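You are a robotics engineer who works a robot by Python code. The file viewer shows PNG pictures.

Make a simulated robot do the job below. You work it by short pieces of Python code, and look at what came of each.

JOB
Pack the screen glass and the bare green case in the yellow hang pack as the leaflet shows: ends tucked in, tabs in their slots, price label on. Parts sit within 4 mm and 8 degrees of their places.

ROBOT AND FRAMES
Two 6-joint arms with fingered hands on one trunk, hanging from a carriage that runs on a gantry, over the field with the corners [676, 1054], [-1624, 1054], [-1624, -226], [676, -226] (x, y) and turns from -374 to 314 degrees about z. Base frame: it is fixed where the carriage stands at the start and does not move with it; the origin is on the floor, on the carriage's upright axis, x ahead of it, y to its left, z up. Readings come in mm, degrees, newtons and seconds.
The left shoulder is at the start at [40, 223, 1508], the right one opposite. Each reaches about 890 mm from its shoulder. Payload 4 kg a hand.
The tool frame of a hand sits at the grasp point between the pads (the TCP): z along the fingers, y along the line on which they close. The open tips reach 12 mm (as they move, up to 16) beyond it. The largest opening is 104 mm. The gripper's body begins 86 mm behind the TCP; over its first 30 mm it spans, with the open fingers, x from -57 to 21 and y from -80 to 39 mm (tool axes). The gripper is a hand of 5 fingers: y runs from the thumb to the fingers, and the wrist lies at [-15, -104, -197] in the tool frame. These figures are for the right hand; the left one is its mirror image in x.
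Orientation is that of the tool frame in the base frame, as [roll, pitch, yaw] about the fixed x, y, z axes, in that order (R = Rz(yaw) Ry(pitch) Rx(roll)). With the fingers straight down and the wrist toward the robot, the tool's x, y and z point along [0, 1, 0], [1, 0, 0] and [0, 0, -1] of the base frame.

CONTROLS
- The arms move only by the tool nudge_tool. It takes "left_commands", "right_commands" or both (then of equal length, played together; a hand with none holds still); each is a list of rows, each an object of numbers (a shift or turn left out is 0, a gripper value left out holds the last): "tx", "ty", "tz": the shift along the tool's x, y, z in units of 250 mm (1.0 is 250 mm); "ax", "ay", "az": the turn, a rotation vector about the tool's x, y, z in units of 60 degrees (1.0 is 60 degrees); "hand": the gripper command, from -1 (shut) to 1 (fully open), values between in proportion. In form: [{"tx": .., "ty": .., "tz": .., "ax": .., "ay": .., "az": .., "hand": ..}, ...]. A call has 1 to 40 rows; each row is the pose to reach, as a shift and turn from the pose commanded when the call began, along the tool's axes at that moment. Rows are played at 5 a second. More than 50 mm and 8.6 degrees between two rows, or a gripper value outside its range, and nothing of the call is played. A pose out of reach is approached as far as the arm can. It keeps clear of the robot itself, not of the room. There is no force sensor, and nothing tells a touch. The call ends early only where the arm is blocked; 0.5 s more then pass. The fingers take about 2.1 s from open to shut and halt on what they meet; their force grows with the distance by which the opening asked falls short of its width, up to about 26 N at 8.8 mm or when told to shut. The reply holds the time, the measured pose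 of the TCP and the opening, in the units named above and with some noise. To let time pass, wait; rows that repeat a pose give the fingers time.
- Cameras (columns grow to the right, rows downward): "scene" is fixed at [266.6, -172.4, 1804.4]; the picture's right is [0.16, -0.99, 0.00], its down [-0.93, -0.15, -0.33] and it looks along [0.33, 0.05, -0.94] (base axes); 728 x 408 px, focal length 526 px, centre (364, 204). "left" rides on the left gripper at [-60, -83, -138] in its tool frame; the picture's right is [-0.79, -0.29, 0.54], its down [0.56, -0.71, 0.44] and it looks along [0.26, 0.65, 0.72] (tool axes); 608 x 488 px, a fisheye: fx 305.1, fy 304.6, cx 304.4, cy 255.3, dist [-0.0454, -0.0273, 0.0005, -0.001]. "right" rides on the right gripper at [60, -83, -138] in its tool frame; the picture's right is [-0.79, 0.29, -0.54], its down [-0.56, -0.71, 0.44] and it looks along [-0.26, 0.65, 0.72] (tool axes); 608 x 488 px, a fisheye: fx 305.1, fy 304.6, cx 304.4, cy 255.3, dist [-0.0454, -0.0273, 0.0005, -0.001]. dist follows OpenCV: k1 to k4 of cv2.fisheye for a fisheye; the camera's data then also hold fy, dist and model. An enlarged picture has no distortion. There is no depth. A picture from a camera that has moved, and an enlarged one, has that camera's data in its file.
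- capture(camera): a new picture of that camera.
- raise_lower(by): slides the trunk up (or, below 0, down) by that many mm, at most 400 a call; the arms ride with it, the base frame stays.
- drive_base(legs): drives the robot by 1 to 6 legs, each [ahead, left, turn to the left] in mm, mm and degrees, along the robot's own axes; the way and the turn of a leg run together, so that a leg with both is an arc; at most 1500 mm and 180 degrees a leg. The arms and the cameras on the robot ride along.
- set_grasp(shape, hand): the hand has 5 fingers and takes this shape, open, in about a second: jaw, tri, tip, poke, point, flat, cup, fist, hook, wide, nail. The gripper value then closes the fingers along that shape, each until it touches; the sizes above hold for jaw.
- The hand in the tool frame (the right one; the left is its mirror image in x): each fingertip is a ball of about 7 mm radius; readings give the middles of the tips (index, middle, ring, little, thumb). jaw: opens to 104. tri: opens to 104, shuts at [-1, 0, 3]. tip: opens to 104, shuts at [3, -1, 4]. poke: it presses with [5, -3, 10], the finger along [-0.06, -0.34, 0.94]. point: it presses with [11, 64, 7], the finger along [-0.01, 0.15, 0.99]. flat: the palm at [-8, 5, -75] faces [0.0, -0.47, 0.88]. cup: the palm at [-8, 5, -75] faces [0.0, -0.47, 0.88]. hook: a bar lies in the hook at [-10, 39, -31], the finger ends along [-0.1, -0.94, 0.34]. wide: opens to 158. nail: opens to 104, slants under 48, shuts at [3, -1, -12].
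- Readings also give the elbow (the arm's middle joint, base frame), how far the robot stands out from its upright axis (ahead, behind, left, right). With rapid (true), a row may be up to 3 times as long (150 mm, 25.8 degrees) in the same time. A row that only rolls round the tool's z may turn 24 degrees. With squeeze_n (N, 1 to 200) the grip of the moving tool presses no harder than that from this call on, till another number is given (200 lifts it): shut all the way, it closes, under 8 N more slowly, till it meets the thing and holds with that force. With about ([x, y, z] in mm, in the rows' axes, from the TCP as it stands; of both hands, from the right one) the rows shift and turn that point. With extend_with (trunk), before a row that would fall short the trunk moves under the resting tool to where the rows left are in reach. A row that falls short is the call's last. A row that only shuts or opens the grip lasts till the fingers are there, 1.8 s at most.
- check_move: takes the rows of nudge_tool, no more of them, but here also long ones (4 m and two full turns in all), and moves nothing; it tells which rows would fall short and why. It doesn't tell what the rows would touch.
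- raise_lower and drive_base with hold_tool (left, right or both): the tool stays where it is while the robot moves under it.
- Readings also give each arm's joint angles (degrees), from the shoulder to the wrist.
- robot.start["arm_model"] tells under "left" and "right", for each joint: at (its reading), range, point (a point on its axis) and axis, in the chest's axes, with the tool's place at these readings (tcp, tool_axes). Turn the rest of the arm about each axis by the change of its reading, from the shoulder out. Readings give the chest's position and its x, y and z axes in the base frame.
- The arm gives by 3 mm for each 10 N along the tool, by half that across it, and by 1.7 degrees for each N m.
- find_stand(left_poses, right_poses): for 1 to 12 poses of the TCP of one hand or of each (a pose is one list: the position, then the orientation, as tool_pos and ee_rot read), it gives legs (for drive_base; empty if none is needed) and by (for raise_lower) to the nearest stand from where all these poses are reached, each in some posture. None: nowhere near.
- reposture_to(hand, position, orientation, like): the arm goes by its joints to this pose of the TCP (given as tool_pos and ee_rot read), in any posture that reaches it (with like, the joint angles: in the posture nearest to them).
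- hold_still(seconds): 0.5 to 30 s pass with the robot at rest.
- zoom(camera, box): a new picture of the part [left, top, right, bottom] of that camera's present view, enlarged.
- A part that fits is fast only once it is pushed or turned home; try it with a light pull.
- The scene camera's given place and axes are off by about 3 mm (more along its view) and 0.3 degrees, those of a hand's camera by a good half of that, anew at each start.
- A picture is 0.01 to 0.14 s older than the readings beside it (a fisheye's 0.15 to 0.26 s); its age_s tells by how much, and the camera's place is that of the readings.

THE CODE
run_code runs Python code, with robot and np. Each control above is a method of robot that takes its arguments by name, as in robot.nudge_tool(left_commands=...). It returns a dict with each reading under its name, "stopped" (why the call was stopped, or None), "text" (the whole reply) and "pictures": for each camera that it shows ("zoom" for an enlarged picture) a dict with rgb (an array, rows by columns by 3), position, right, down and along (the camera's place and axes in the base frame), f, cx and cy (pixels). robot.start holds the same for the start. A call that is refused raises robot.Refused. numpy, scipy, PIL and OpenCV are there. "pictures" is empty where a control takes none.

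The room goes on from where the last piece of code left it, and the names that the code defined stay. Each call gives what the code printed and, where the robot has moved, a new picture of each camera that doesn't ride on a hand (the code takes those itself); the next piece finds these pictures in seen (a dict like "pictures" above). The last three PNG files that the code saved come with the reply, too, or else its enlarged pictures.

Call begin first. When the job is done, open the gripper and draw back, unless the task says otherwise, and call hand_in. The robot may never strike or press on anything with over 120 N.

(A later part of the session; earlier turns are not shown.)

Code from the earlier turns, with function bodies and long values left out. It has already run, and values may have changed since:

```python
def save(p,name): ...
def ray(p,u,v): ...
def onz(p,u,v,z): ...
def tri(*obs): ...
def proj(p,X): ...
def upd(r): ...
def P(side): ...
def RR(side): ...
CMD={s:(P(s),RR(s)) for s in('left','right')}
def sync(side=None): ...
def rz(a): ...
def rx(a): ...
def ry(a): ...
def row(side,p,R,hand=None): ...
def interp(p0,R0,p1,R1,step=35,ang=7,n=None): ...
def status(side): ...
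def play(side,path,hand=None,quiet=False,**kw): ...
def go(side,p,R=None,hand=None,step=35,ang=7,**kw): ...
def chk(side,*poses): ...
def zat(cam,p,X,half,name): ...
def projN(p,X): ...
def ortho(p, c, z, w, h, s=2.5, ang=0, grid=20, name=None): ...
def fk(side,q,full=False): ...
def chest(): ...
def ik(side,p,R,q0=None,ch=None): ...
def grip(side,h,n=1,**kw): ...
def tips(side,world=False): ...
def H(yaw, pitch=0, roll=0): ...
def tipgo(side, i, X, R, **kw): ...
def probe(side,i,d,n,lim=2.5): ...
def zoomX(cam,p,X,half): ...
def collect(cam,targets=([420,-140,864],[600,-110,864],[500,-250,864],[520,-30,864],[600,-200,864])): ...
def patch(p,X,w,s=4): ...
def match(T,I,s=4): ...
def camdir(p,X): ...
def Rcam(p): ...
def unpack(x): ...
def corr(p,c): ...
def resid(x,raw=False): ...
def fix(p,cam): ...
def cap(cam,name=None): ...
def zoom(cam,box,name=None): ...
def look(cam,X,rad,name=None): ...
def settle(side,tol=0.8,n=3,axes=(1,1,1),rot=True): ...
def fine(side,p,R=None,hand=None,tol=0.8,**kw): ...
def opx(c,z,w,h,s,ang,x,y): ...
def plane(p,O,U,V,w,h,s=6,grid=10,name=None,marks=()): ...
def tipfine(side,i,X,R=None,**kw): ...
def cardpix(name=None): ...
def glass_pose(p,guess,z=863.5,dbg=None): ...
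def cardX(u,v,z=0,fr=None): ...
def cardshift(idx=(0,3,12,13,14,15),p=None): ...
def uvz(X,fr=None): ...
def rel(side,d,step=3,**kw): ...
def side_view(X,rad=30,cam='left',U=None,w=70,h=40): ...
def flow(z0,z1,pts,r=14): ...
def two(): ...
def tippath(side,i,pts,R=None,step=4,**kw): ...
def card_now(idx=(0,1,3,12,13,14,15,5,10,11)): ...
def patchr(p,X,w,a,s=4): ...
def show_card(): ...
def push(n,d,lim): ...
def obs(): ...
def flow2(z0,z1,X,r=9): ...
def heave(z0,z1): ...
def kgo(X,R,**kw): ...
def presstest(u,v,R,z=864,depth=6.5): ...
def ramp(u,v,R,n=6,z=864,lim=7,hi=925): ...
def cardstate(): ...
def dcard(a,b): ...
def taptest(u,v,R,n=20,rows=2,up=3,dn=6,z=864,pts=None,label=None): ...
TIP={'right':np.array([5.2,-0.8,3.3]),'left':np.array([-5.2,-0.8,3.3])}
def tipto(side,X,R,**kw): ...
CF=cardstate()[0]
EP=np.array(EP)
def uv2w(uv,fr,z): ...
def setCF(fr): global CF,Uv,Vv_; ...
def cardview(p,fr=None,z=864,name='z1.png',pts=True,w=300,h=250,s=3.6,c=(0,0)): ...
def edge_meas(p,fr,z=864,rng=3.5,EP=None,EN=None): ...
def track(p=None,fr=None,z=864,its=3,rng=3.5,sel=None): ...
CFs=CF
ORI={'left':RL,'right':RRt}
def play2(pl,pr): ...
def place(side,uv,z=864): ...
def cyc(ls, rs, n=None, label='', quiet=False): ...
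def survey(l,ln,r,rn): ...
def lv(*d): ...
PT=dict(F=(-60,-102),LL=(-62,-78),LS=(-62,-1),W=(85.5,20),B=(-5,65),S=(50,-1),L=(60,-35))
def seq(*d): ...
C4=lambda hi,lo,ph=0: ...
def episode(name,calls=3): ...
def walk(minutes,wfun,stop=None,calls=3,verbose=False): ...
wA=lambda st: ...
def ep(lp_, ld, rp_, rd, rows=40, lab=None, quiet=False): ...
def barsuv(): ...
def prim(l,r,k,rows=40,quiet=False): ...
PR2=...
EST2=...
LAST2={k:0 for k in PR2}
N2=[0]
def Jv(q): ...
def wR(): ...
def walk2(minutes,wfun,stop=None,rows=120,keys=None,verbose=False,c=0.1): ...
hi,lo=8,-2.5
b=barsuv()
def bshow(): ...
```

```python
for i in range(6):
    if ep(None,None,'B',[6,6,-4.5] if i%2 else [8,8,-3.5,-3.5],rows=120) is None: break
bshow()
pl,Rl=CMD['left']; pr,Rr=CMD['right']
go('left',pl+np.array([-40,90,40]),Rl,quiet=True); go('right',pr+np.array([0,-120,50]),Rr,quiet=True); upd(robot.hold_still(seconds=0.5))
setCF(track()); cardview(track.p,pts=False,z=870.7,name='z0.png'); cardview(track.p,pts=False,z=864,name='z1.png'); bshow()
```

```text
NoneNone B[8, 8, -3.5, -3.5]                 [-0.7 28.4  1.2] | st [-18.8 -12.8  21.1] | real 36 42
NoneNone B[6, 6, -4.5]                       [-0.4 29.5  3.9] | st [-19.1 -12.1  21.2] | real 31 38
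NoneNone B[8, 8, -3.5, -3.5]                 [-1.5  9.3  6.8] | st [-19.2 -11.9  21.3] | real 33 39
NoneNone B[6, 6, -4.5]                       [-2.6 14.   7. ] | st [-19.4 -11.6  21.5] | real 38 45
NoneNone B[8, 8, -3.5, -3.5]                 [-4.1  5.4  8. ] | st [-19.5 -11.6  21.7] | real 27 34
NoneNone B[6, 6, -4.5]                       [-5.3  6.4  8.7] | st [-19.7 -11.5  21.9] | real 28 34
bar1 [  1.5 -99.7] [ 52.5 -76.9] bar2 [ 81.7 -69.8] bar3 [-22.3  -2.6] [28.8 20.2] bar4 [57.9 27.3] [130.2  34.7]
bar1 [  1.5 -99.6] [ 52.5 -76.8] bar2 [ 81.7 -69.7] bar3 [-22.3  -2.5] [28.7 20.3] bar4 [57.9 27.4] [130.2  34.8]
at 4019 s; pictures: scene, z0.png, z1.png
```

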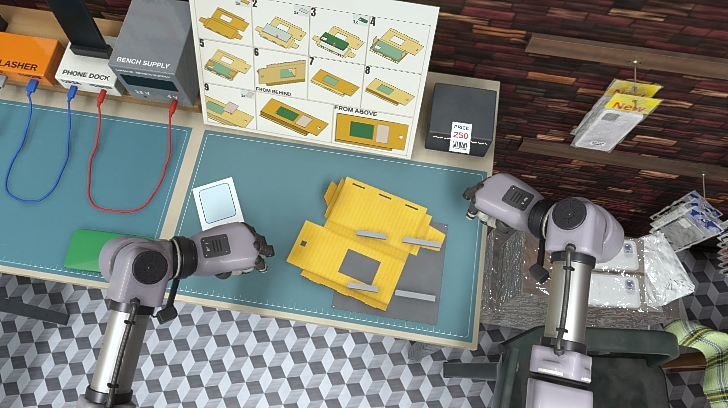

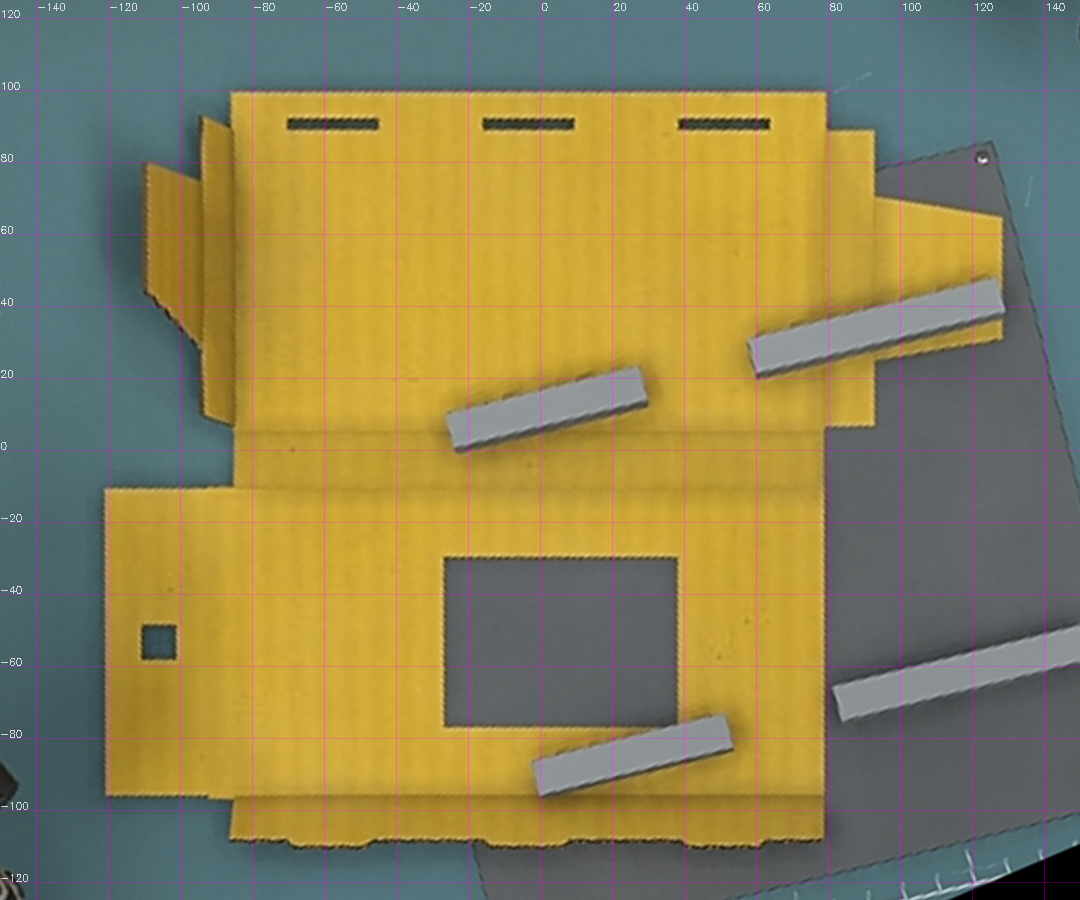

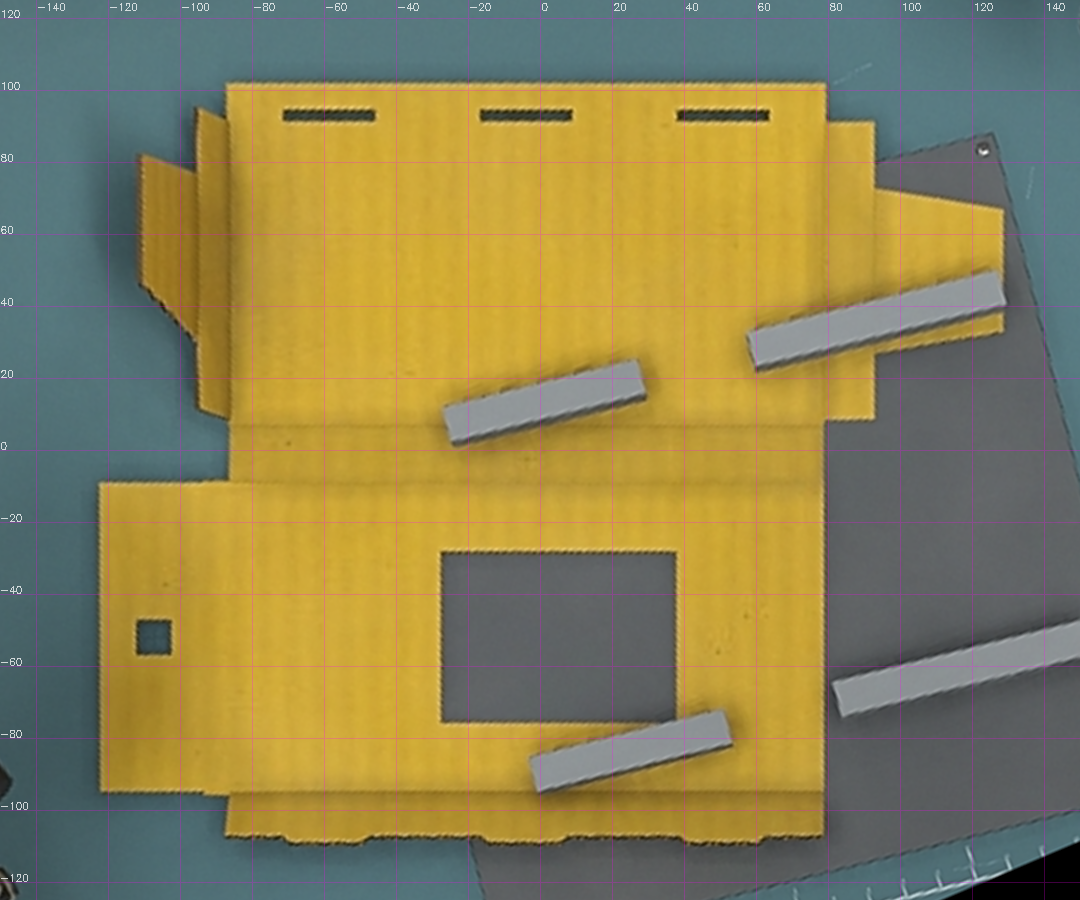

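```python
BARS={1:(430.5,440.5,-122.7,-178),2:(430.5,440.5,-208,-280),3:(529.4,539.4,-122.5,-178),4:(529.4,539.4,-208,-280)}
PT['LS']=(-65,-1); PT['W']=(85.5,64)
for l,r,ks in (('LS','B',('l','180','90','270','0','lon')),('LS','W',('180','90','270','lon'))):
    for k in ks:
        if prim(l,r,k) is None: raise SystemExit
bshow()
```

```text
LS B l                                       [ -8.7 -40.7  40. ] | st [-19.6 -11.9  22.2] | real 18 35
LS B 180                                     [-9.7 -2.7 34.3] | st [-19.7 -12.   22.5] | real 14 28
LS B 90                                      [-4.   6.4 24.2] | st [-19.7 -11.9  22.7] | real 14 24
LS B 270                                     [ -4.  -15.   33.7] | st [-19.7 -12.   23. ] | real 12 20
LS B 0                                       [-3.1 -7.1 20. ] | st [-19.7 -12.1  23.1] | real 13 21
LS B lon                                     [-0.9 -4.3 23.7] | st [-19.7 -12.1  23.3] | real 12 20
LS W 180                                     [  4.  -10.6  26.3] | st [-19.6 -12.2  23.5] | real 16 28
LS W 90                                      [ 5.  21.6 22.9] | st [-19.6 -12.   23.7] | real 16 26
LS W 270                                     [ -4.6 -18.8  24.1] | st [-19.6 -12.2  23.9] | real 17 29
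LS W lon                                     [ -2.3 -14.2   7.8] | st [-19.6 -12.3  24. ] | real 18 25
bar1 [ -2.9 -95.6] [ 49.3 -74.6] bar2 [ 78.6 -68.5] bar3 [-23.1   1.2] [29.2 22.3] bar4 [58.6 28.4] [131.1  33.2]
at 4139 s; pictures: scene, 3771_zoom.png, 3780_zoom.png, 3786_zoom.png
```

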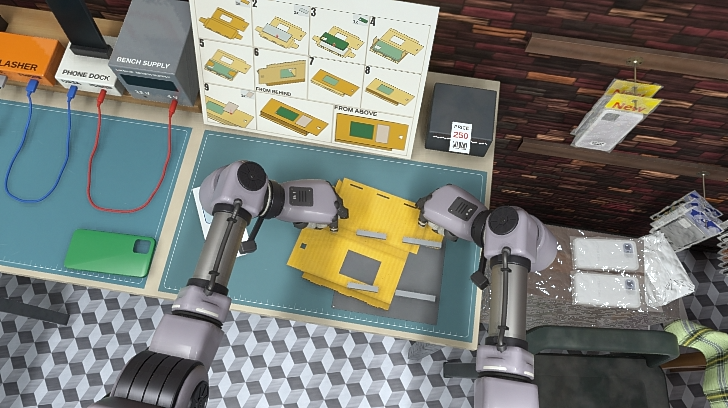

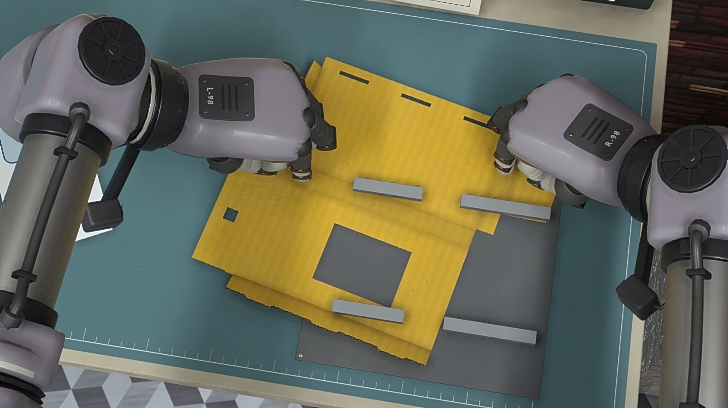

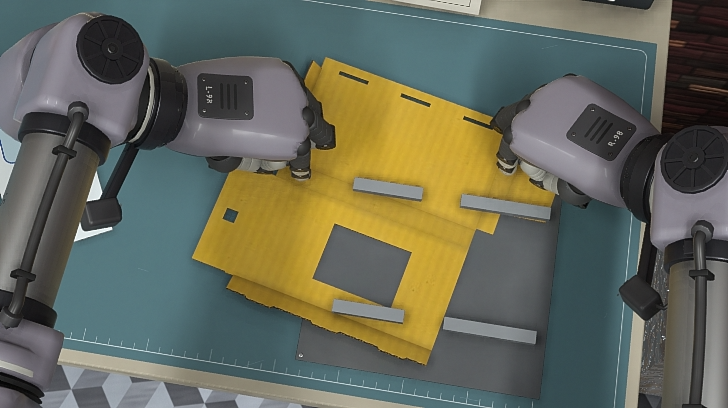

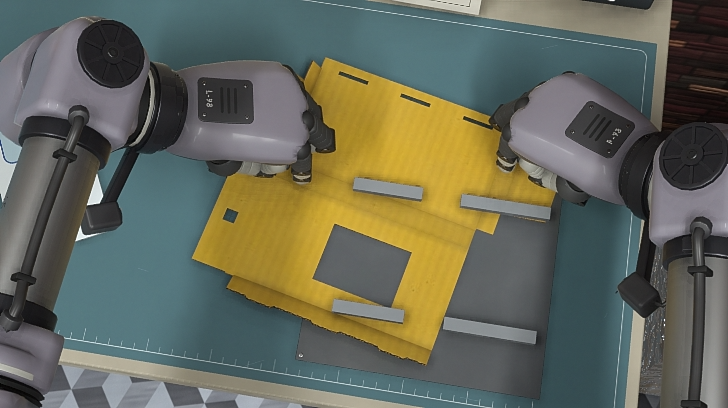

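```python
A=[8.5,8.5,-2.3,-2.3]
PR2.update({'S':('LS',[8.5,8.5,-3.3,-3.3],None,None),'SB180':('LS',A,'B',[-2.5,-2.5,8,8]),'SB90':('LS',A,'B',[-2.5,8,8,-2.5]),'SW90':('LS',A,'W',[-2.5,8,8,-2.5]),'B3':(None,None,'B',[6,6,-4.5]),'L':('LL',[9,9,-3,-3],None,None),'LB180':('LL',[9,9,-2,-2],'B',[-2.5,-2.5,8,8])})
EST2.update({'S':np.array([-8.7,-40,40.]),'SB180':np.array([-9.7,-2.7,34.]),'SB90':np.array([-4,6.4,24.]),'SW90':np.array([5,21,23.]),'B3':np.array([-4,12,8.]),'L':np.array([-12,-88,12.]),'LB180':np.array([-7,-54,8.])})
for k in PR2: LAST2[k]=N2[0]
def wM():
    b=barsuv(); q3=b[3].mean(0); th=35.66-dcard(CFs,CF)[2]
    ev=q3[1]+1.3   # mm to go in +V
    er=np.radians(th)*60  # mm-equivalent
    n=max(np.hypot(ev,er),1e-6)
    return -ev/n*Jv(q3)[1]+er/n*np.array([0,0,np.radians(1)*60])+0.5*Jv(b[2][1])[0]
print(wM())
walk2(7,wM,rows=80,verbose=True,keys=['S','SB180','SB90','SW90','B3'],c=0.5)
```

```text
[-0.5  0.7  0.2]
SW90  [ 5.3 25.3 21.2] [-19.7 -11.9  24.3]
SW90  [ 0.2 23.  24.3] [-19.8 -11.6  24.7]
SW90  [-14.4  15.5  18.2] [-20.1 -11.4  25. ]
SW90  [-18.5   0.4  19.7] [-20.4 -11.5  25.3]
SW90  [-17.8  10.9  13.2] [-20.7 -11.5  25.5]
SW90  [-17.8  10.1  11.8] [-21.1 -11.5  25.7]
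SW90  [-12.9   5.6  13.9] [-21.3 -11.5  25.9]
B3    [-13.5  24.6  -1.1] [-21.7 -11.2  25.9]
B3    [-3.6 36.2  1.6] [-22.  -10.7  25.9]
B3    [-1.3 37.9  0.3] [-22.2 -10.2  25.9]
B3    [-2.4 44.   0.3] [-22.6  -9.6  25.9]
B3    [-0.8 39.7 -0.2] [-22.9  -9.   25.9]
SW90    7 mean [-10.9  13.   17.5] last [-12.9   5.6  13.9]
B3      5 mean [-4.3 36.5  0.2] last [-0.8 39.7 -0.2]
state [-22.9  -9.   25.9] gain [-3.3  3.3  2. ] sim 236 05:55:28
bar1 [ -4.6 -99.8] [ 48.2 -80.6] bar2 [ 77.8 -75.5] bar3 [-23.2   7.5] [33.2  7. ] bar4 [61.1 22. ] [133.7  24.3]
at 4375 s; pictures: scene, 3874_zoom.png, 3882_zoom.png, 3888_zoom.png
```

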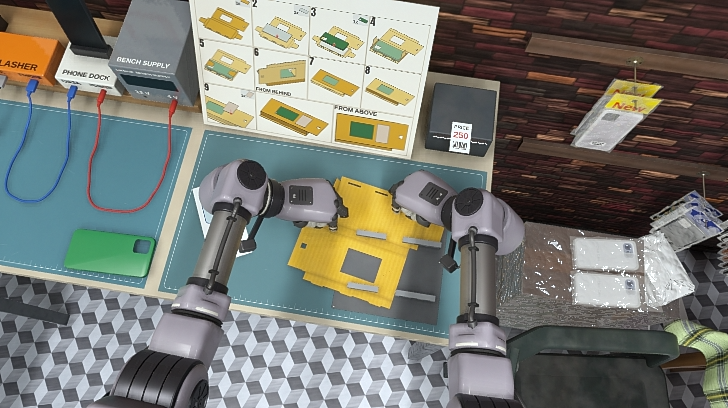

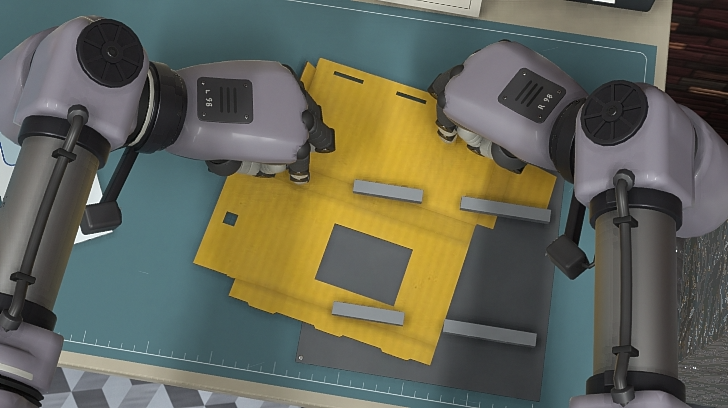

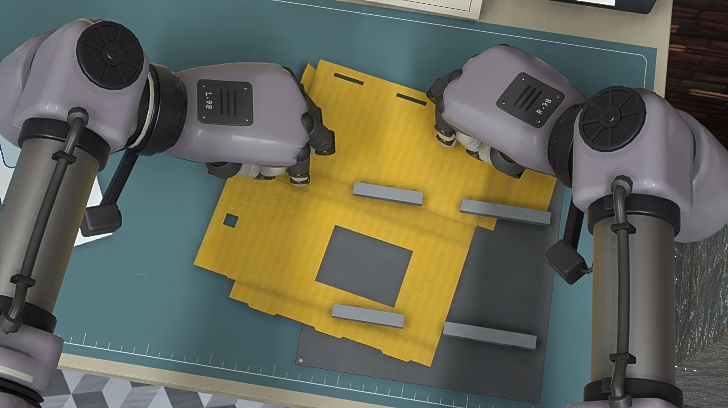

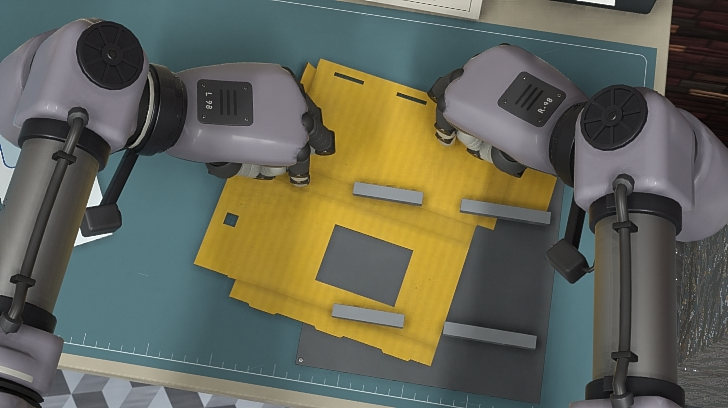

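```python
def wM():
    b=barsuv(); q3=b[3].mean(0); th=35.66-dcard(CFs,CF)[2]
    ev=q3[1]+1.3; er=np.radians(th)*70
    n=max(np.hypot(ev,er),1e-6)
    return -ev/n*Jv(q3)[1]+er/n*np.array([0,0,np.radians(1)*70])+0.15*Jv(b[4][1])[0]
EST2['FBo']=np.array([-30,-5,28.])
walk2(9,wM,rows=80,verbose=True,keys=['FBo','FBm','S','SB180','SW90','B3'],c=0.5)
```

```text
FBm   [-29.7   9.4  34.2] [-23.4  -9.1  26.5]
SB180 [-11.5  27.2  24.8] [-23.7  -8.8  26.9]
FBm   [-66.6 -27.3  32.9] [-24.5  -9.7  27.4]
SB180 [-20.2  23.3  20.8] [-24.9  -9.5  27.7]
FBo   [-54.5 -15.8  36.9] [-25.6 -10.1  28.3]
SB180 [-20.   18.3  16.2] [-26.  -10.   28.6]
FBm   [-48.1 -10.8  31.9] [-26.6 -10.5  29.1]
SB180 [-15.8  12.6  14.5] [-26.9 -10.5  29.3]
FBo   [-41.3  -1.5  34.7] [-27.5 -10.8  29.9]
FBo   [-56.8 -23.3  42.5] [-28.1 -11.6  30.6]
B3    [-12.7  36.2  -5.3] [-28.6 -11.2  30.5]
FBo   [-38.2  -4.6  35.2] [-29.1 -11.6  31. ]
FBo   [-35.    1.6  28.8] [-29.5 -11.8  31.5]
SB180 [-8.2 21.6 -5.6] [-29.8 -11.6  31.4]
FBo   [-41.3 -33.7  31.9] [-30.1 -12.4  31.9]
FBm     3 mean [-48.1  -9.6  33. ] last [-48.1 -10.8  31.9]
SB180   5 mean [-15.1  20.6  14.1] last [-8.2 21.6 -5.6]
FBo     6 mean [-44.5 -12.9  35. ] last [-41.3 -33.7  31.9]
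B3      1 mean [-12.7  36.2  -5.3] last [-12.7  36.2  -5.3]
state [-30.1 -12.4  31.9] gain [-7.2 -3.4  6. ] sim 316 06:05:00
bar1 [ -7.1 -99.7] [ 47.5 -86.1] bar2 [ 77.4 -84.2] bar3 [-14.4   8.9] [41.7  2.6] bar4 [71.  14.5] [143.5   9.2]
at 4690 s; pictures: scene, 4014_zoom.png, 4025_zoom.png, 4036_zoom.png
```

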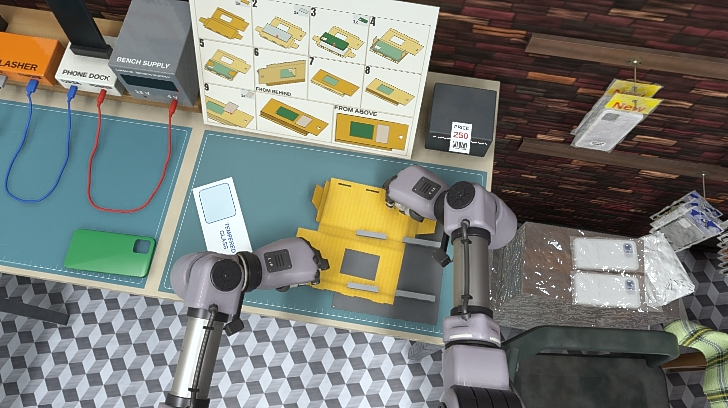

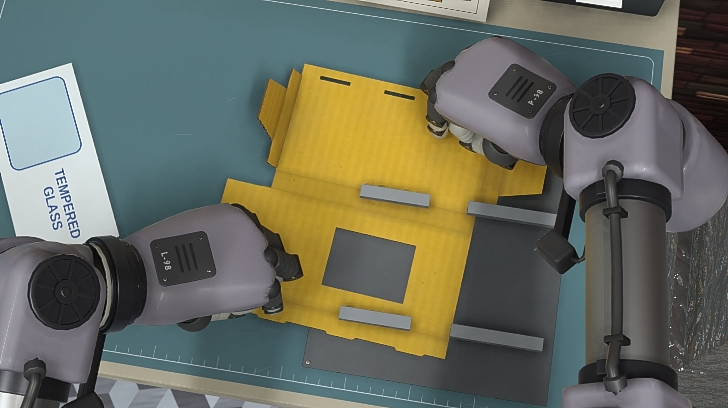

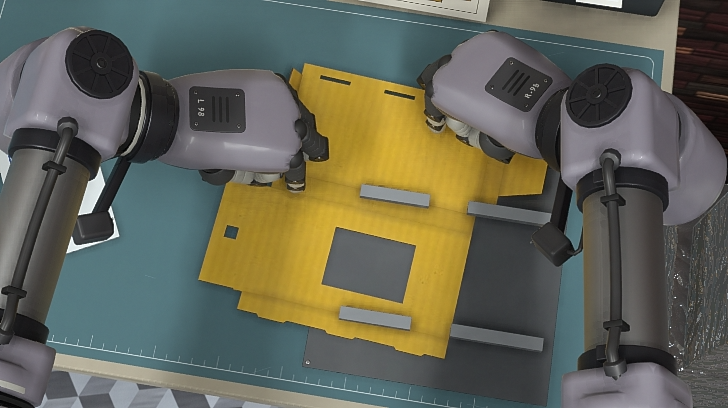

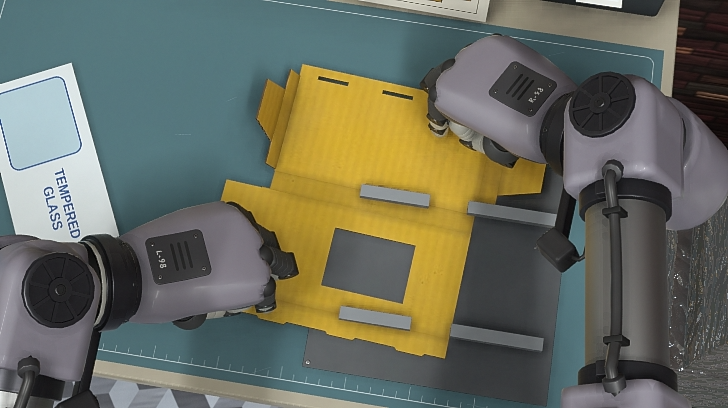

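```python
def stopM():
    b=barsuv(); q3=b[3].mean(0); th=35.66-dcard(CFs,CF)[2]
    return abs(q3[1]+1.3)<0.8 and abs(th)<0.8
walk2(9,wM,stop=stopM,rows=80,verbose=True,keys=['FBo','FBm','SB180','B3','F3'],c=0.5)
```

```text
B3    [-3.7 45.1 -4. ] [-30.6 -11.8  31.9]
FBm   [-36.8 -36.7  29.3] [-30.7 -12.6  32.3]
B3    [-2.1 52.5 -4.2] [-31.2 -11.9  32.3]
B3    [-0.1 50.  -1.3] [-31.7 -11.3  32.2]
B3    [-1.8 35.3  0.1] [-32.  -10.8  32.2]
B3    [-1.3 37.8  0.5] [-32.3 -10.3  32.2]
FBo   [-21.3   1.1  18.4] [-32.6 -10.5  32.5]
B3    [-1.1 32.  -4.2] [-32.9 -10.1  32.5]
FBm   [-24.1  -1.3  16.7] [-33.2 -10.3  32.7]
FBo   [-22.4  -4.5  13.3] [-33.5 -10.5  33. ]
SB180 [-13.3 -20.9   4.6] [-33.5 -10.9  33. ]
B3    [-0.3 37.6  7.4] [-33.8 -10.4  33.1]
B3    [-2.5 27.6  6.7] [-34.1 -10.1  33.3]
B3    [  6.3  40.9 -10.7] [-34.4  -9.5  33.1]
FBm   [-47.4  45.5   0.6] [-35.4  -9.3  33.1]
F3    [-27.  -46.7  18.9] [-35.4  -9.7  33.2]
FBm   [-30.4 -16.1  33.4] [-35.6 -10.2  33.8]
track trouble (575, 0.212)
B3      9 mean [-0.7 39.9 -1.1] last [  6.3  40.9 -10.7]
FBm     4 mean [-34.7  -2.1  20. ] last [-30.4 -16.1  33.4]
FBo     2 mean [-21.9  -1.7  15.9] last [-22.4  -4.5  13.3]
SB180   1 mean [-13.3 -20.9   4.6] last [-13.3 -20.9   4.6]
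F3      1 mean [-27.  -46.7  18.9] last [-27.  -46.7  18.9]
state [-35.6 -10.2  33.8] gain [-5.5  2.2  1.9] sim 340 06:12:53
bar1 [  -6.9 -104.3] [ 48.  -92.5] bar2 [ 78.  -91.6] bar3 [-10.7   4.5] [45.1 -3.7] bar4 [74.7  7.3] [147.   -0.3]
at 5031 s; pictures: scene, 4172_zoom.png, 4181_zoom.png, 4192_zoom.png
```

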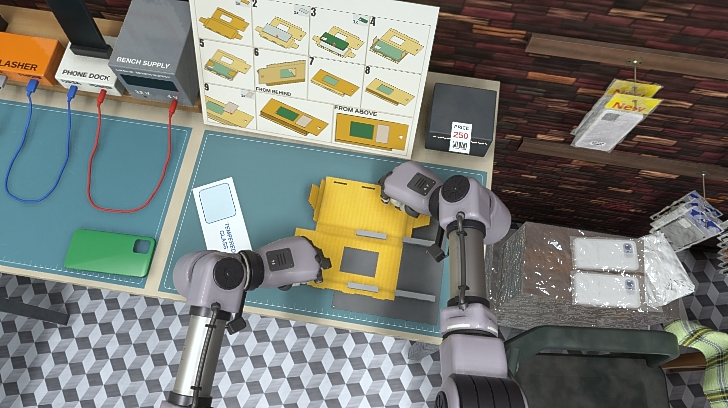

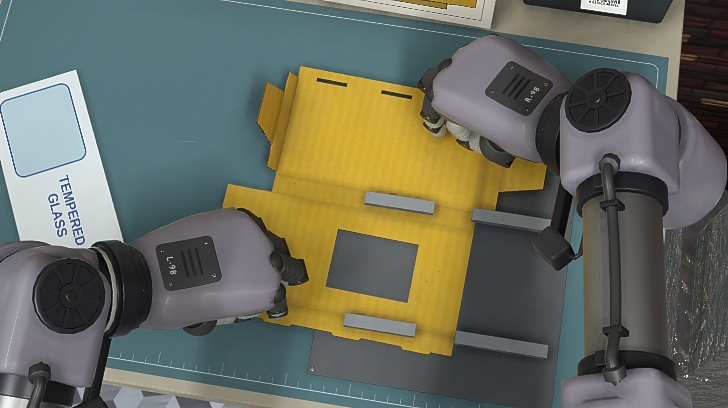

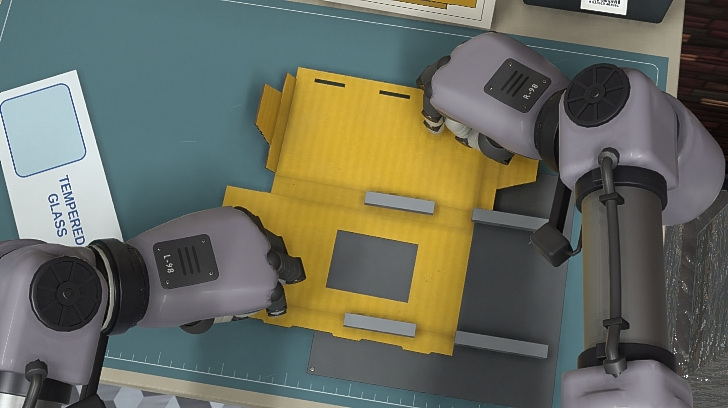

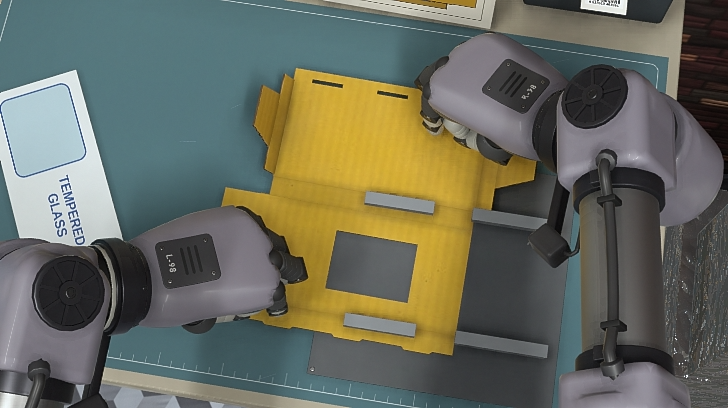

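```python
pl,Rl=CMD['left']; pr,Rr=CMD['right']
go('left',pl+np.array([0,0,30]),Rl,quiet=True); go('right',pr+np.array([0,0,40]),Rr,quiet=True)
go('left',pl+np.array([-20,90,45]),Rl,quiet=True); go('right',pr+np.array([-40,-130,60]),Rr,quiet=True); upd(robot.hold_still(seconds=0.5))
b=track(); print(track.info,dcard(CFs,b)); setCF(b); cardview(track.p,pts=True,z=864,name='z0.png'); bshow()
z=look('right',cardX(20,20,864),90,'z1.png'); z=look('left',cardX(20,-20,864),110,'z2.png')
```

```text
(765, 0.08) [-36.6 -10.9  34.7]
bar1 [  -7.4 -104.2] [ 47.8 -93.3] bar2 [ 77.7 -92.8] bar3 [-9.3 -5.4] [46.1  5.6] bar4 [76.1  6.1] [148.2  -2.6]
at 5035 s; pictures: scene, z0.png, z1.png, z2.png
```

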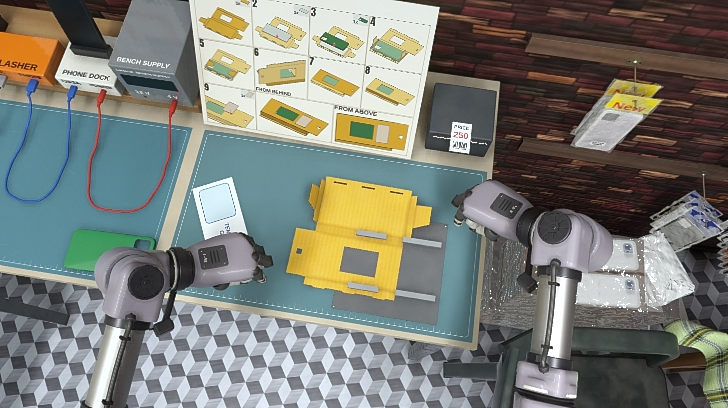

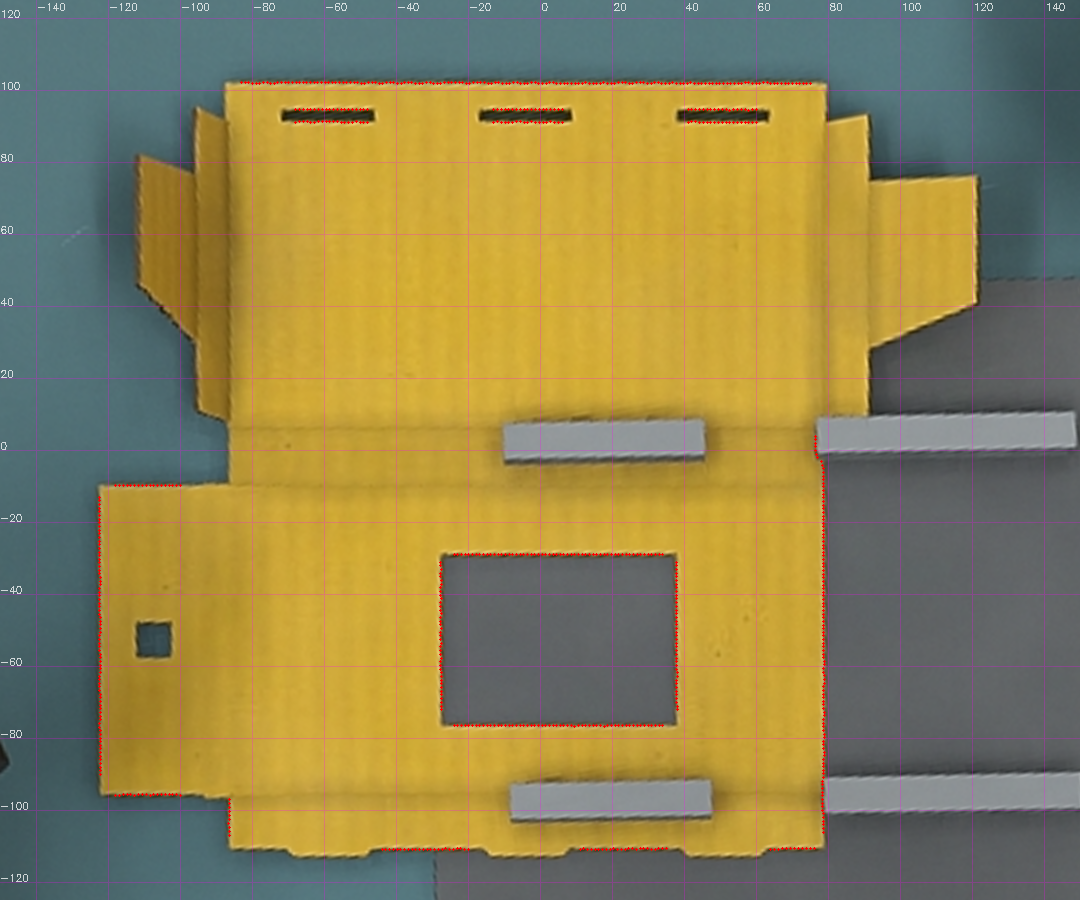

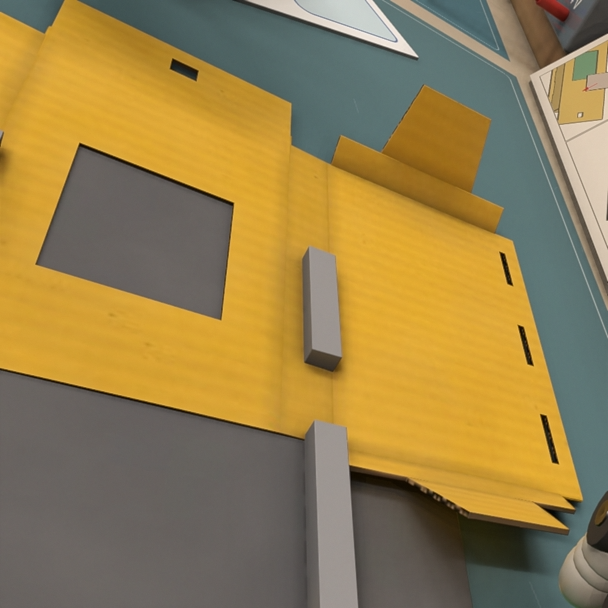

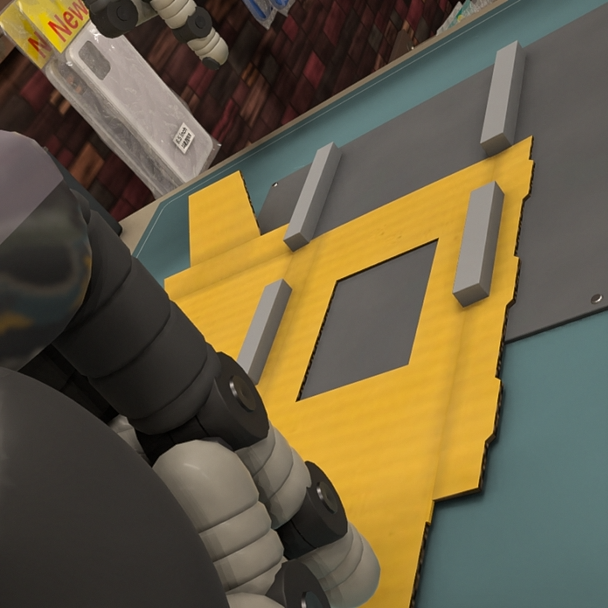

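```python
_track0=track
LSEL=EP[:,1]<-8
def track(p=None,fr=None,z=864,its=3,rng=3.5,sel=None):
    r=_track0(p,fr,z,its,rng,LSEL if sel is None else sel); return r
track.info=(0,0)
setCF(track()); print(track.info); bshow()
for l,r,ks in (('F','B',('r','l','180','90','270')),('LL','B',('l','180')),('LS','B',('l','180'))):
    for k in ks:
        if prim(l,r,k) is None: raise SystemExit
bshow()
```

```text
(479, 0.032)
bar1 [  -7.3 -103.5] [ 47.8 -92.6] bar2 [ 77.8 -92.1] bar3 [-9.2 -4.6] [46.2  6.3] bar4 [76.1  6.8] [148.3  -2. ]
F B r                                        [-4.6  5.9  3.5] | st [-36.3 -11.5  34.7] | real 9 14
F B l                                        [-26.3 -39.7  10.9] | st [-36.3 -11.9  34.8] | real 10 16
F B 180                                      [-140.1   11.9   67.8] | st [-37.3 -12.5  35.4] | real 17 24
F B 90                                       [-25.2 -32.4  13.9] | st [-37.3 -12.8  35.5] | real 12 19
F B 270                                      [-17.  -15.    9.8] | st [-37.4 -13.   35.6] | real 11 17
LL B l                                       [-30.2  69.8  17.1] | st [-37.9 -12.6  35.7] | real 9 15
LL B 180                                     [ -3.8 216.3   6.4] | st [-38.9 -11.3  35.7] | real 11 18
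LS B l                                       [-2.  18.   3.3] | st [-39.  -11.2  35.8] | real 13 19
LS B 180                                     [ 0.1 14.5  0.4] | st [-39.1 -11.1  35.8] | real 12 17
bar1 [  -7.3 -105.3] [ 48.1 -95.5] bar2 [ 78.1 -95.5] bar3 [-7.3 -6.4] [48.3  3.4] bar4 [78.3  3.4] [150.2  -6.8]
at 5137 s; pictures: scene, 4263_zoom.png, 4270_zoom.png, 4277_zoom.png
```

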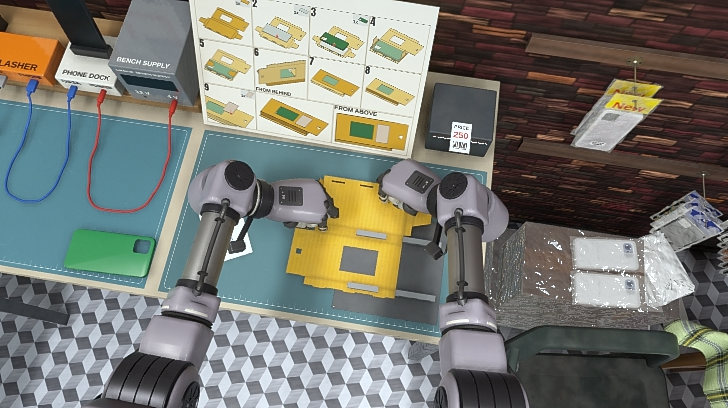

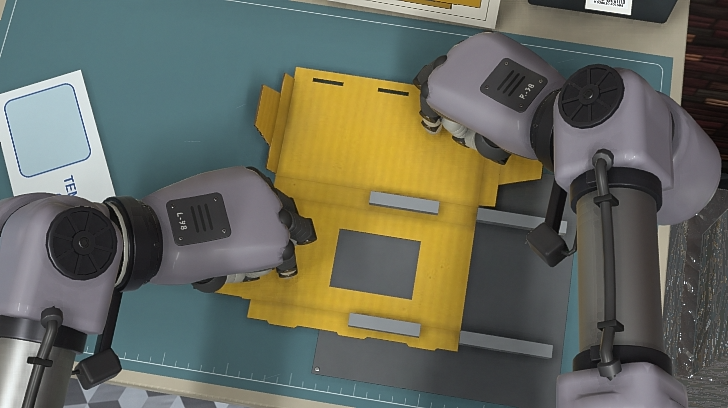

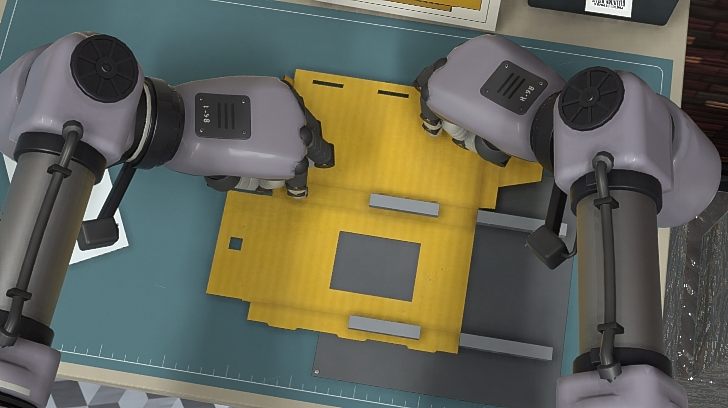

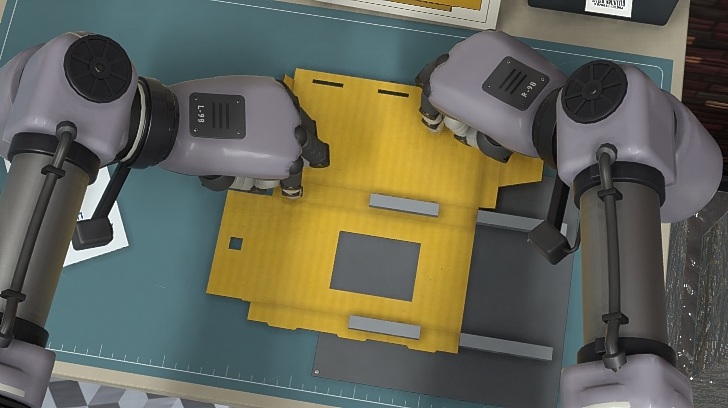

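```python
pl,Rl=CMD['left']; go('left',pl+np.array([0,0,35]),Rl,quiet=True); go('left',pl+np.array([-40,110,60]),Rl,quiet=True)
R=ORI['right']; print(R.as_euler('xyz',degrees=True))
place('right',(-15,-51),z=862.7)
def tipuv(side,i=0): return uvz(tips(side,True)[i])
print(tipuv('right'))
a=CF
tipto('right',cardX(-15,-51,869.7-2.0),R,quiet=True); print(tipuv('right'))
for u in (-20,-24,-26,-28,-30):
    tipto('right',cardX(u,-51,869.7-3.0,a),R,quiet=True); 
    b=track(); print(u,uvz(tips('right',True)[0]),dcard(a,b) if b else None,track.info)
    if tips('right',True)[0][2]>870.8: break
z=look('left',cardX(-25,-51,864),50,'z2.png')
```

```text
[162.   0. 152.]
t: 5139.6
left_tool_pos: [499.4, 47.7, 935.3]
left_ee_rot: [161.9, -0.3, 11.9]
left_grip_width: 0.1
left_shape: poke
left_fingertips: [[-5.3, -3.2, 1.3], [9.8, -4.0, -47.1], [26.5, -6.5, -54.6], [42.1, -8.7, -62.0], [-5.8, -3.2, -41.9]]
left_joint angles: [15.6, 11.9, 0.0, 83.4, 65.5, -86.5, -76.7]
left_elbow: [163.5, 159.2, 1121.9]
right_tool_pos: [563.0, -148.5, 897.0]
right_ee_rot: [162.2, -0.2, 151.8]
right_grip_width: 0.0
right_shape: poke
right_fingertips: [[4.6, -2.1, 2.2], [-10.1, -4.0, -47.2], [-26.0, -7.7, -54.8], [-42.6, -8.8, -61.8], [5.9, -2.9, -40.8]]
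right_joint angles: [20.8, -12.3, 0.0, 68.3, 38.7, -63.6, -70.1]
right_elbow: [193.7, -286.6, 1135.5]
right hand out of reach, approached as far as the arm can: row 3 (row 3: the arm would meet the robot's body; short by 3.0 mm and 0.0 degrees)
right joints allow a turn about the tool's z of: [0.0, -50.0]
trunk travel left (down, up): [-610.0, 190.0]
robot x, y, heading: [2.7, -139.7, -0.2]
stands out: [614.0, 94.0, 395.0, 289.0]
chest position: [5.2, -137.2, 1436.9]
chest axes: [[1.0, -0.001, 0.0002], [0.001, 1.0, -0.0002], [-0.0002, 0.0002, 1.0]]
[ 17.8  22.4 894.3]
t: 5139.8
left_tool_pos: [499.0, 48.1, 935.2]
left_ee_rot: [161.9, -0.3, 11.9]
left_grip_width: 0.1
left_shape: poke
left_fingertips: [[-5.3, -3.2, 1.3], [9.8, -4.0, -47.1], [26.5, -6.5, -54.6], [42.1, -8.7, -62.0], [-5.8, -3.2, -41.9]]
left_joint angles: [15.6, 11.9, 0.0, 83.4, 65.5, -86.5, -76.7]
left_elbow: [163.5, 159.2, 1121.9]
right_tool_pos: [562.9, -149.2, 898.0]
right_ee_rot: [162.2, -0.1, 152.0]
right_grip_width: 0.0
right_shape: poke
right_fingertips: [[4.6, -2.1, 2.2], [-10.1, -4.0, -47.2], [-26.0, -7.7, -54.8], [-42.6, -8.8, -61.8], [5.9, -2.9, -40.8]]
right_joint angles: [20.9, -12.3, 0.0, 68.1, 38.7, -63.6, -70.1]
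right_elbow: [193.7, -286.6, 1135.5]
right hand out of reach, approached as far as the arm can: row 1 (row 1: the arm would meet the robot's body; short by 29.0 mm and 0.0 degrees)
right joints allow a turn about the tool's z of: [0.0, -50.0]
trunk travel left (down, up): [-610.0, 190.0]
robot x, y, heading: [2.7, -139.7, -0.2]
stands out: [613.0, 94.0, 395.0, 289.0]
chest position: [5.0, -137.0, 1436.9]
chest axes: [[1.0, -0.001, -0.0001], [0.001, 1.0, 0.0001], [0.0001, -0.0001, 1.0]]
[ 18.5  22.3 895.3]
t: 5140.1
left_tool_pos: [499.1, 47.9, 935.2]
left_ee_rot: [161.9, -0.3, 11.9]
left_grip_width: 0.1
left_shape: poke
left_fingertips: [[-5.3, -3.2, 1.3], [9.8, -4.0, -47.1], [26.5, -6.5, -54.6], [42.1, -8.7, -62.0], [-5.8, -3.2, -41.9]]
left_joint angles: [15.6, 11.9, 0.0, 83.5, 65.5, -86.5, -76.7]
left_elbow: [163.5, 159.2, 1121.9]
right_tool_pos: [563.2, -149.4, 898.1]
right_ee_rot: [162.2, -0.1, 152.0]
right_grip_width: 0.0
right_shape: poke
right_fingertips: [[4.6, -2.1, 2.2], [-10.1, -4.0, -47.2], [-26.0, -7.7, -54.8], [-42.6, -8.8, -61.8], [5.9, -2.9, -40.8]]
right_joint angles: [20.9, -12.3, 0.0, 68.1, 38.8, -63.6, -70.1]
right_elbow: [193.7, -286.6, 1135.5]
right hand out of reach, approached as far as the arm can: row 1 (row 1: the arm would meet the robot's body; short by 30.0 mm and 0.0 degrees)
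right joints allow a turn about the tool's z of: [0.0, -50.0]
trunk travel left (down, up): [-610.0, 190.0]
robot x, y, heading: [2.6, -139.7, -0.2]
stands out: [614.0, 94.0, 395.0, 289.0]
chest position: [5.0, -137.0, 1436.9]
chest axes: [[1.0, -0.001, 0.0], [0.001, 1.0, 0.0], [0.0, 0.0, 1.0]]
-20 [ 18.7  22.6 895.4] [ 0. -0. -0.] (479, 0.035)
at 5140 s; pictures: scene, z2.png
```

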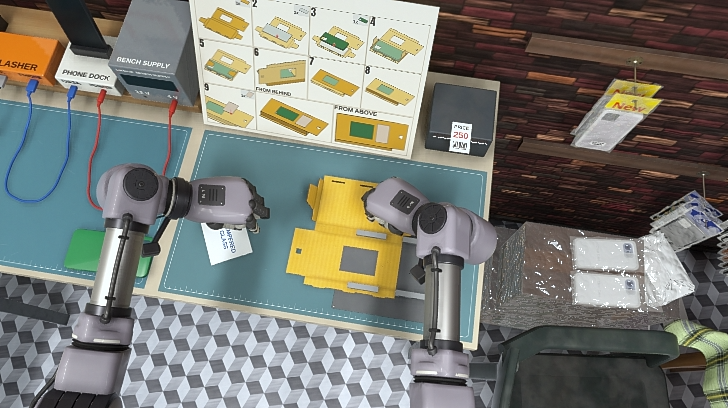

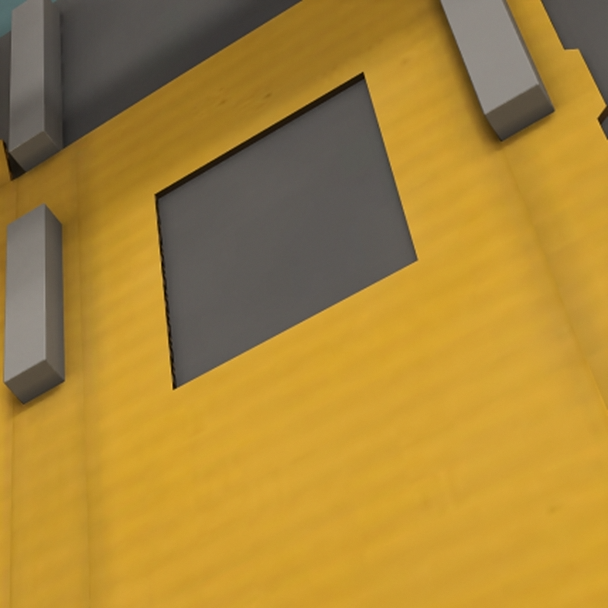

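```python
sync(); pr,Rr=CMD['right']; go('right',[560,-300,930],Rr,quiet=True)
R=H(-78,18); ORI['left']=R
print(ik('left',cardX(-15,-51,870)-R.apply(TIP['left']),R))
place('left',(-15,-51),z=862.7); print(tipuv('left'))
a=CF
if abs(tipuv('left')[0]+15)<2:
    tipto('left',cardX(-15,-51,869.7-2.0),R,quiet=True); print(tipuv('left'))
    for u in (-20,-24,-26,-28,-30):
        tipto('left',cardX(u,-51,869.7-3.0,a),R,quiet=True); 
        b=track(); print(u,tipuv('left'),dcard(a,b) if b else None,track.info)
        if tips('left',True)[0][2]>870.8: break
z=look('right',cardX(-25,-51,864),50,'z2.png')
```

```text
(array([ 15.2,  -9.4,   0. ,  73.2,  45.2, -77.1, -82.6]), 6.742943643461836e-13)
[-16.8 -50.8 874.4]
[-17.7 -51.9 868.9]
-20 [-22.3 -51.7 869.3] [ 0.  0. -0.] (362, 0.036)
-24 [-22.7 -51.  868.8] [ 0.   0.1 -0. ] (364, 0.054)
-26 [-24.4 -51.7 867.5] [ 0.   0.1 -0. ] (367, 0.055)
-28 [-25.  -50.6 867. ] [ 0.  0. -0.] (368, 0.056)
-30 [-24.6 -52.3 866.2] [ 0.  0. -0.] (367, 0.055)
at 5148 s; pictures: scene, z2.png
```

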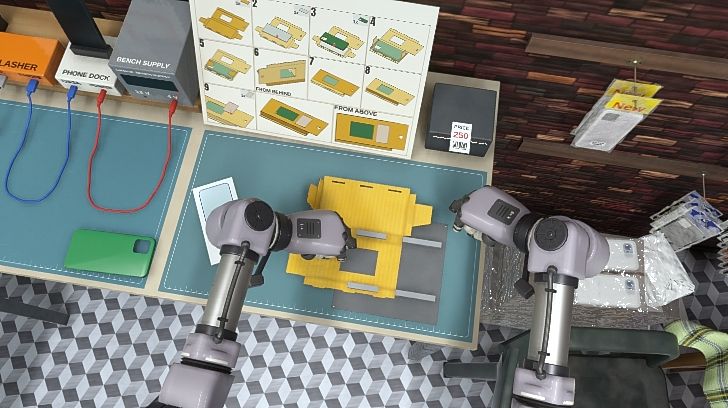

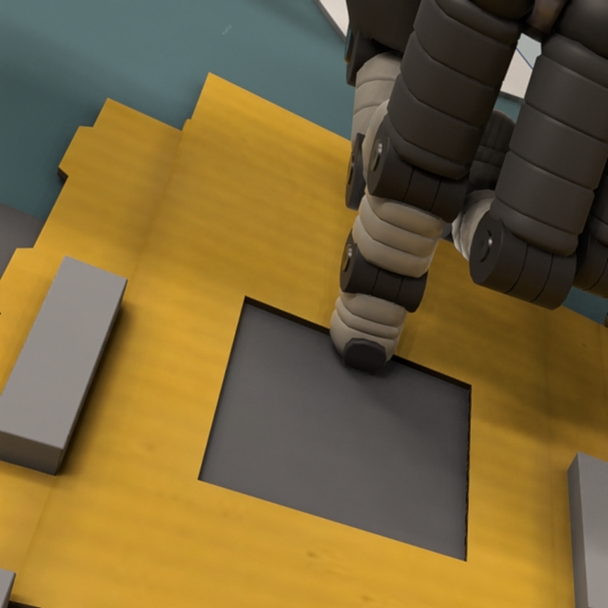

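```python
for u in (-32,-34,-36,-39,-42):
    tipto('left',cardX(u,-51,869.7-3.0,a),R,quiet=True); 
    b=track(); print(u,tipuv('left'),'tcp lag',CMD['left'][0]-P('left'),tips('left',False)[0],dcard(a,b) if b else None,track.info)
    if tips('left',True)[0][2]>870.8: break
z=look('right',cardX(-25,-51,864),50,'z2.png')
```

```text
-32 [-27.3 -51.7 866.6] tcp lag [ 0.5  3.3 -0.2] [-5.6  0.4  4. ] [ 0.  0. -0.] (369, 0.054)
-34 [-30.1 -52.  868.3] tcp lag [ 0.8  2.5 -1.9] [-5.6  0.4  4. ] [ 0.  0. -0.] (373, 0.049)
-36 [-31.4 -51.3 869. ] tcp lag [ 0.7  1.7 -1.7] [-5.4  2.2  3.7] [ 0.  0. -0.] (385, 0.052)
-39 [-31.9 -52.2 869. ] tcp lag [ 1.5  3.  -1.6] [-5.7  3.3  3.9] [ 0.  0. -0.] (388, 0.048)
-42 [-35.6 -52.8 869. ] tcp lag [ 2.   1.8 -1.6] [-5.9  3.7  4.1] [ 0.  0. -0.] (398, 0.049)
at 5151 s; pictures: scene, z2.png
```

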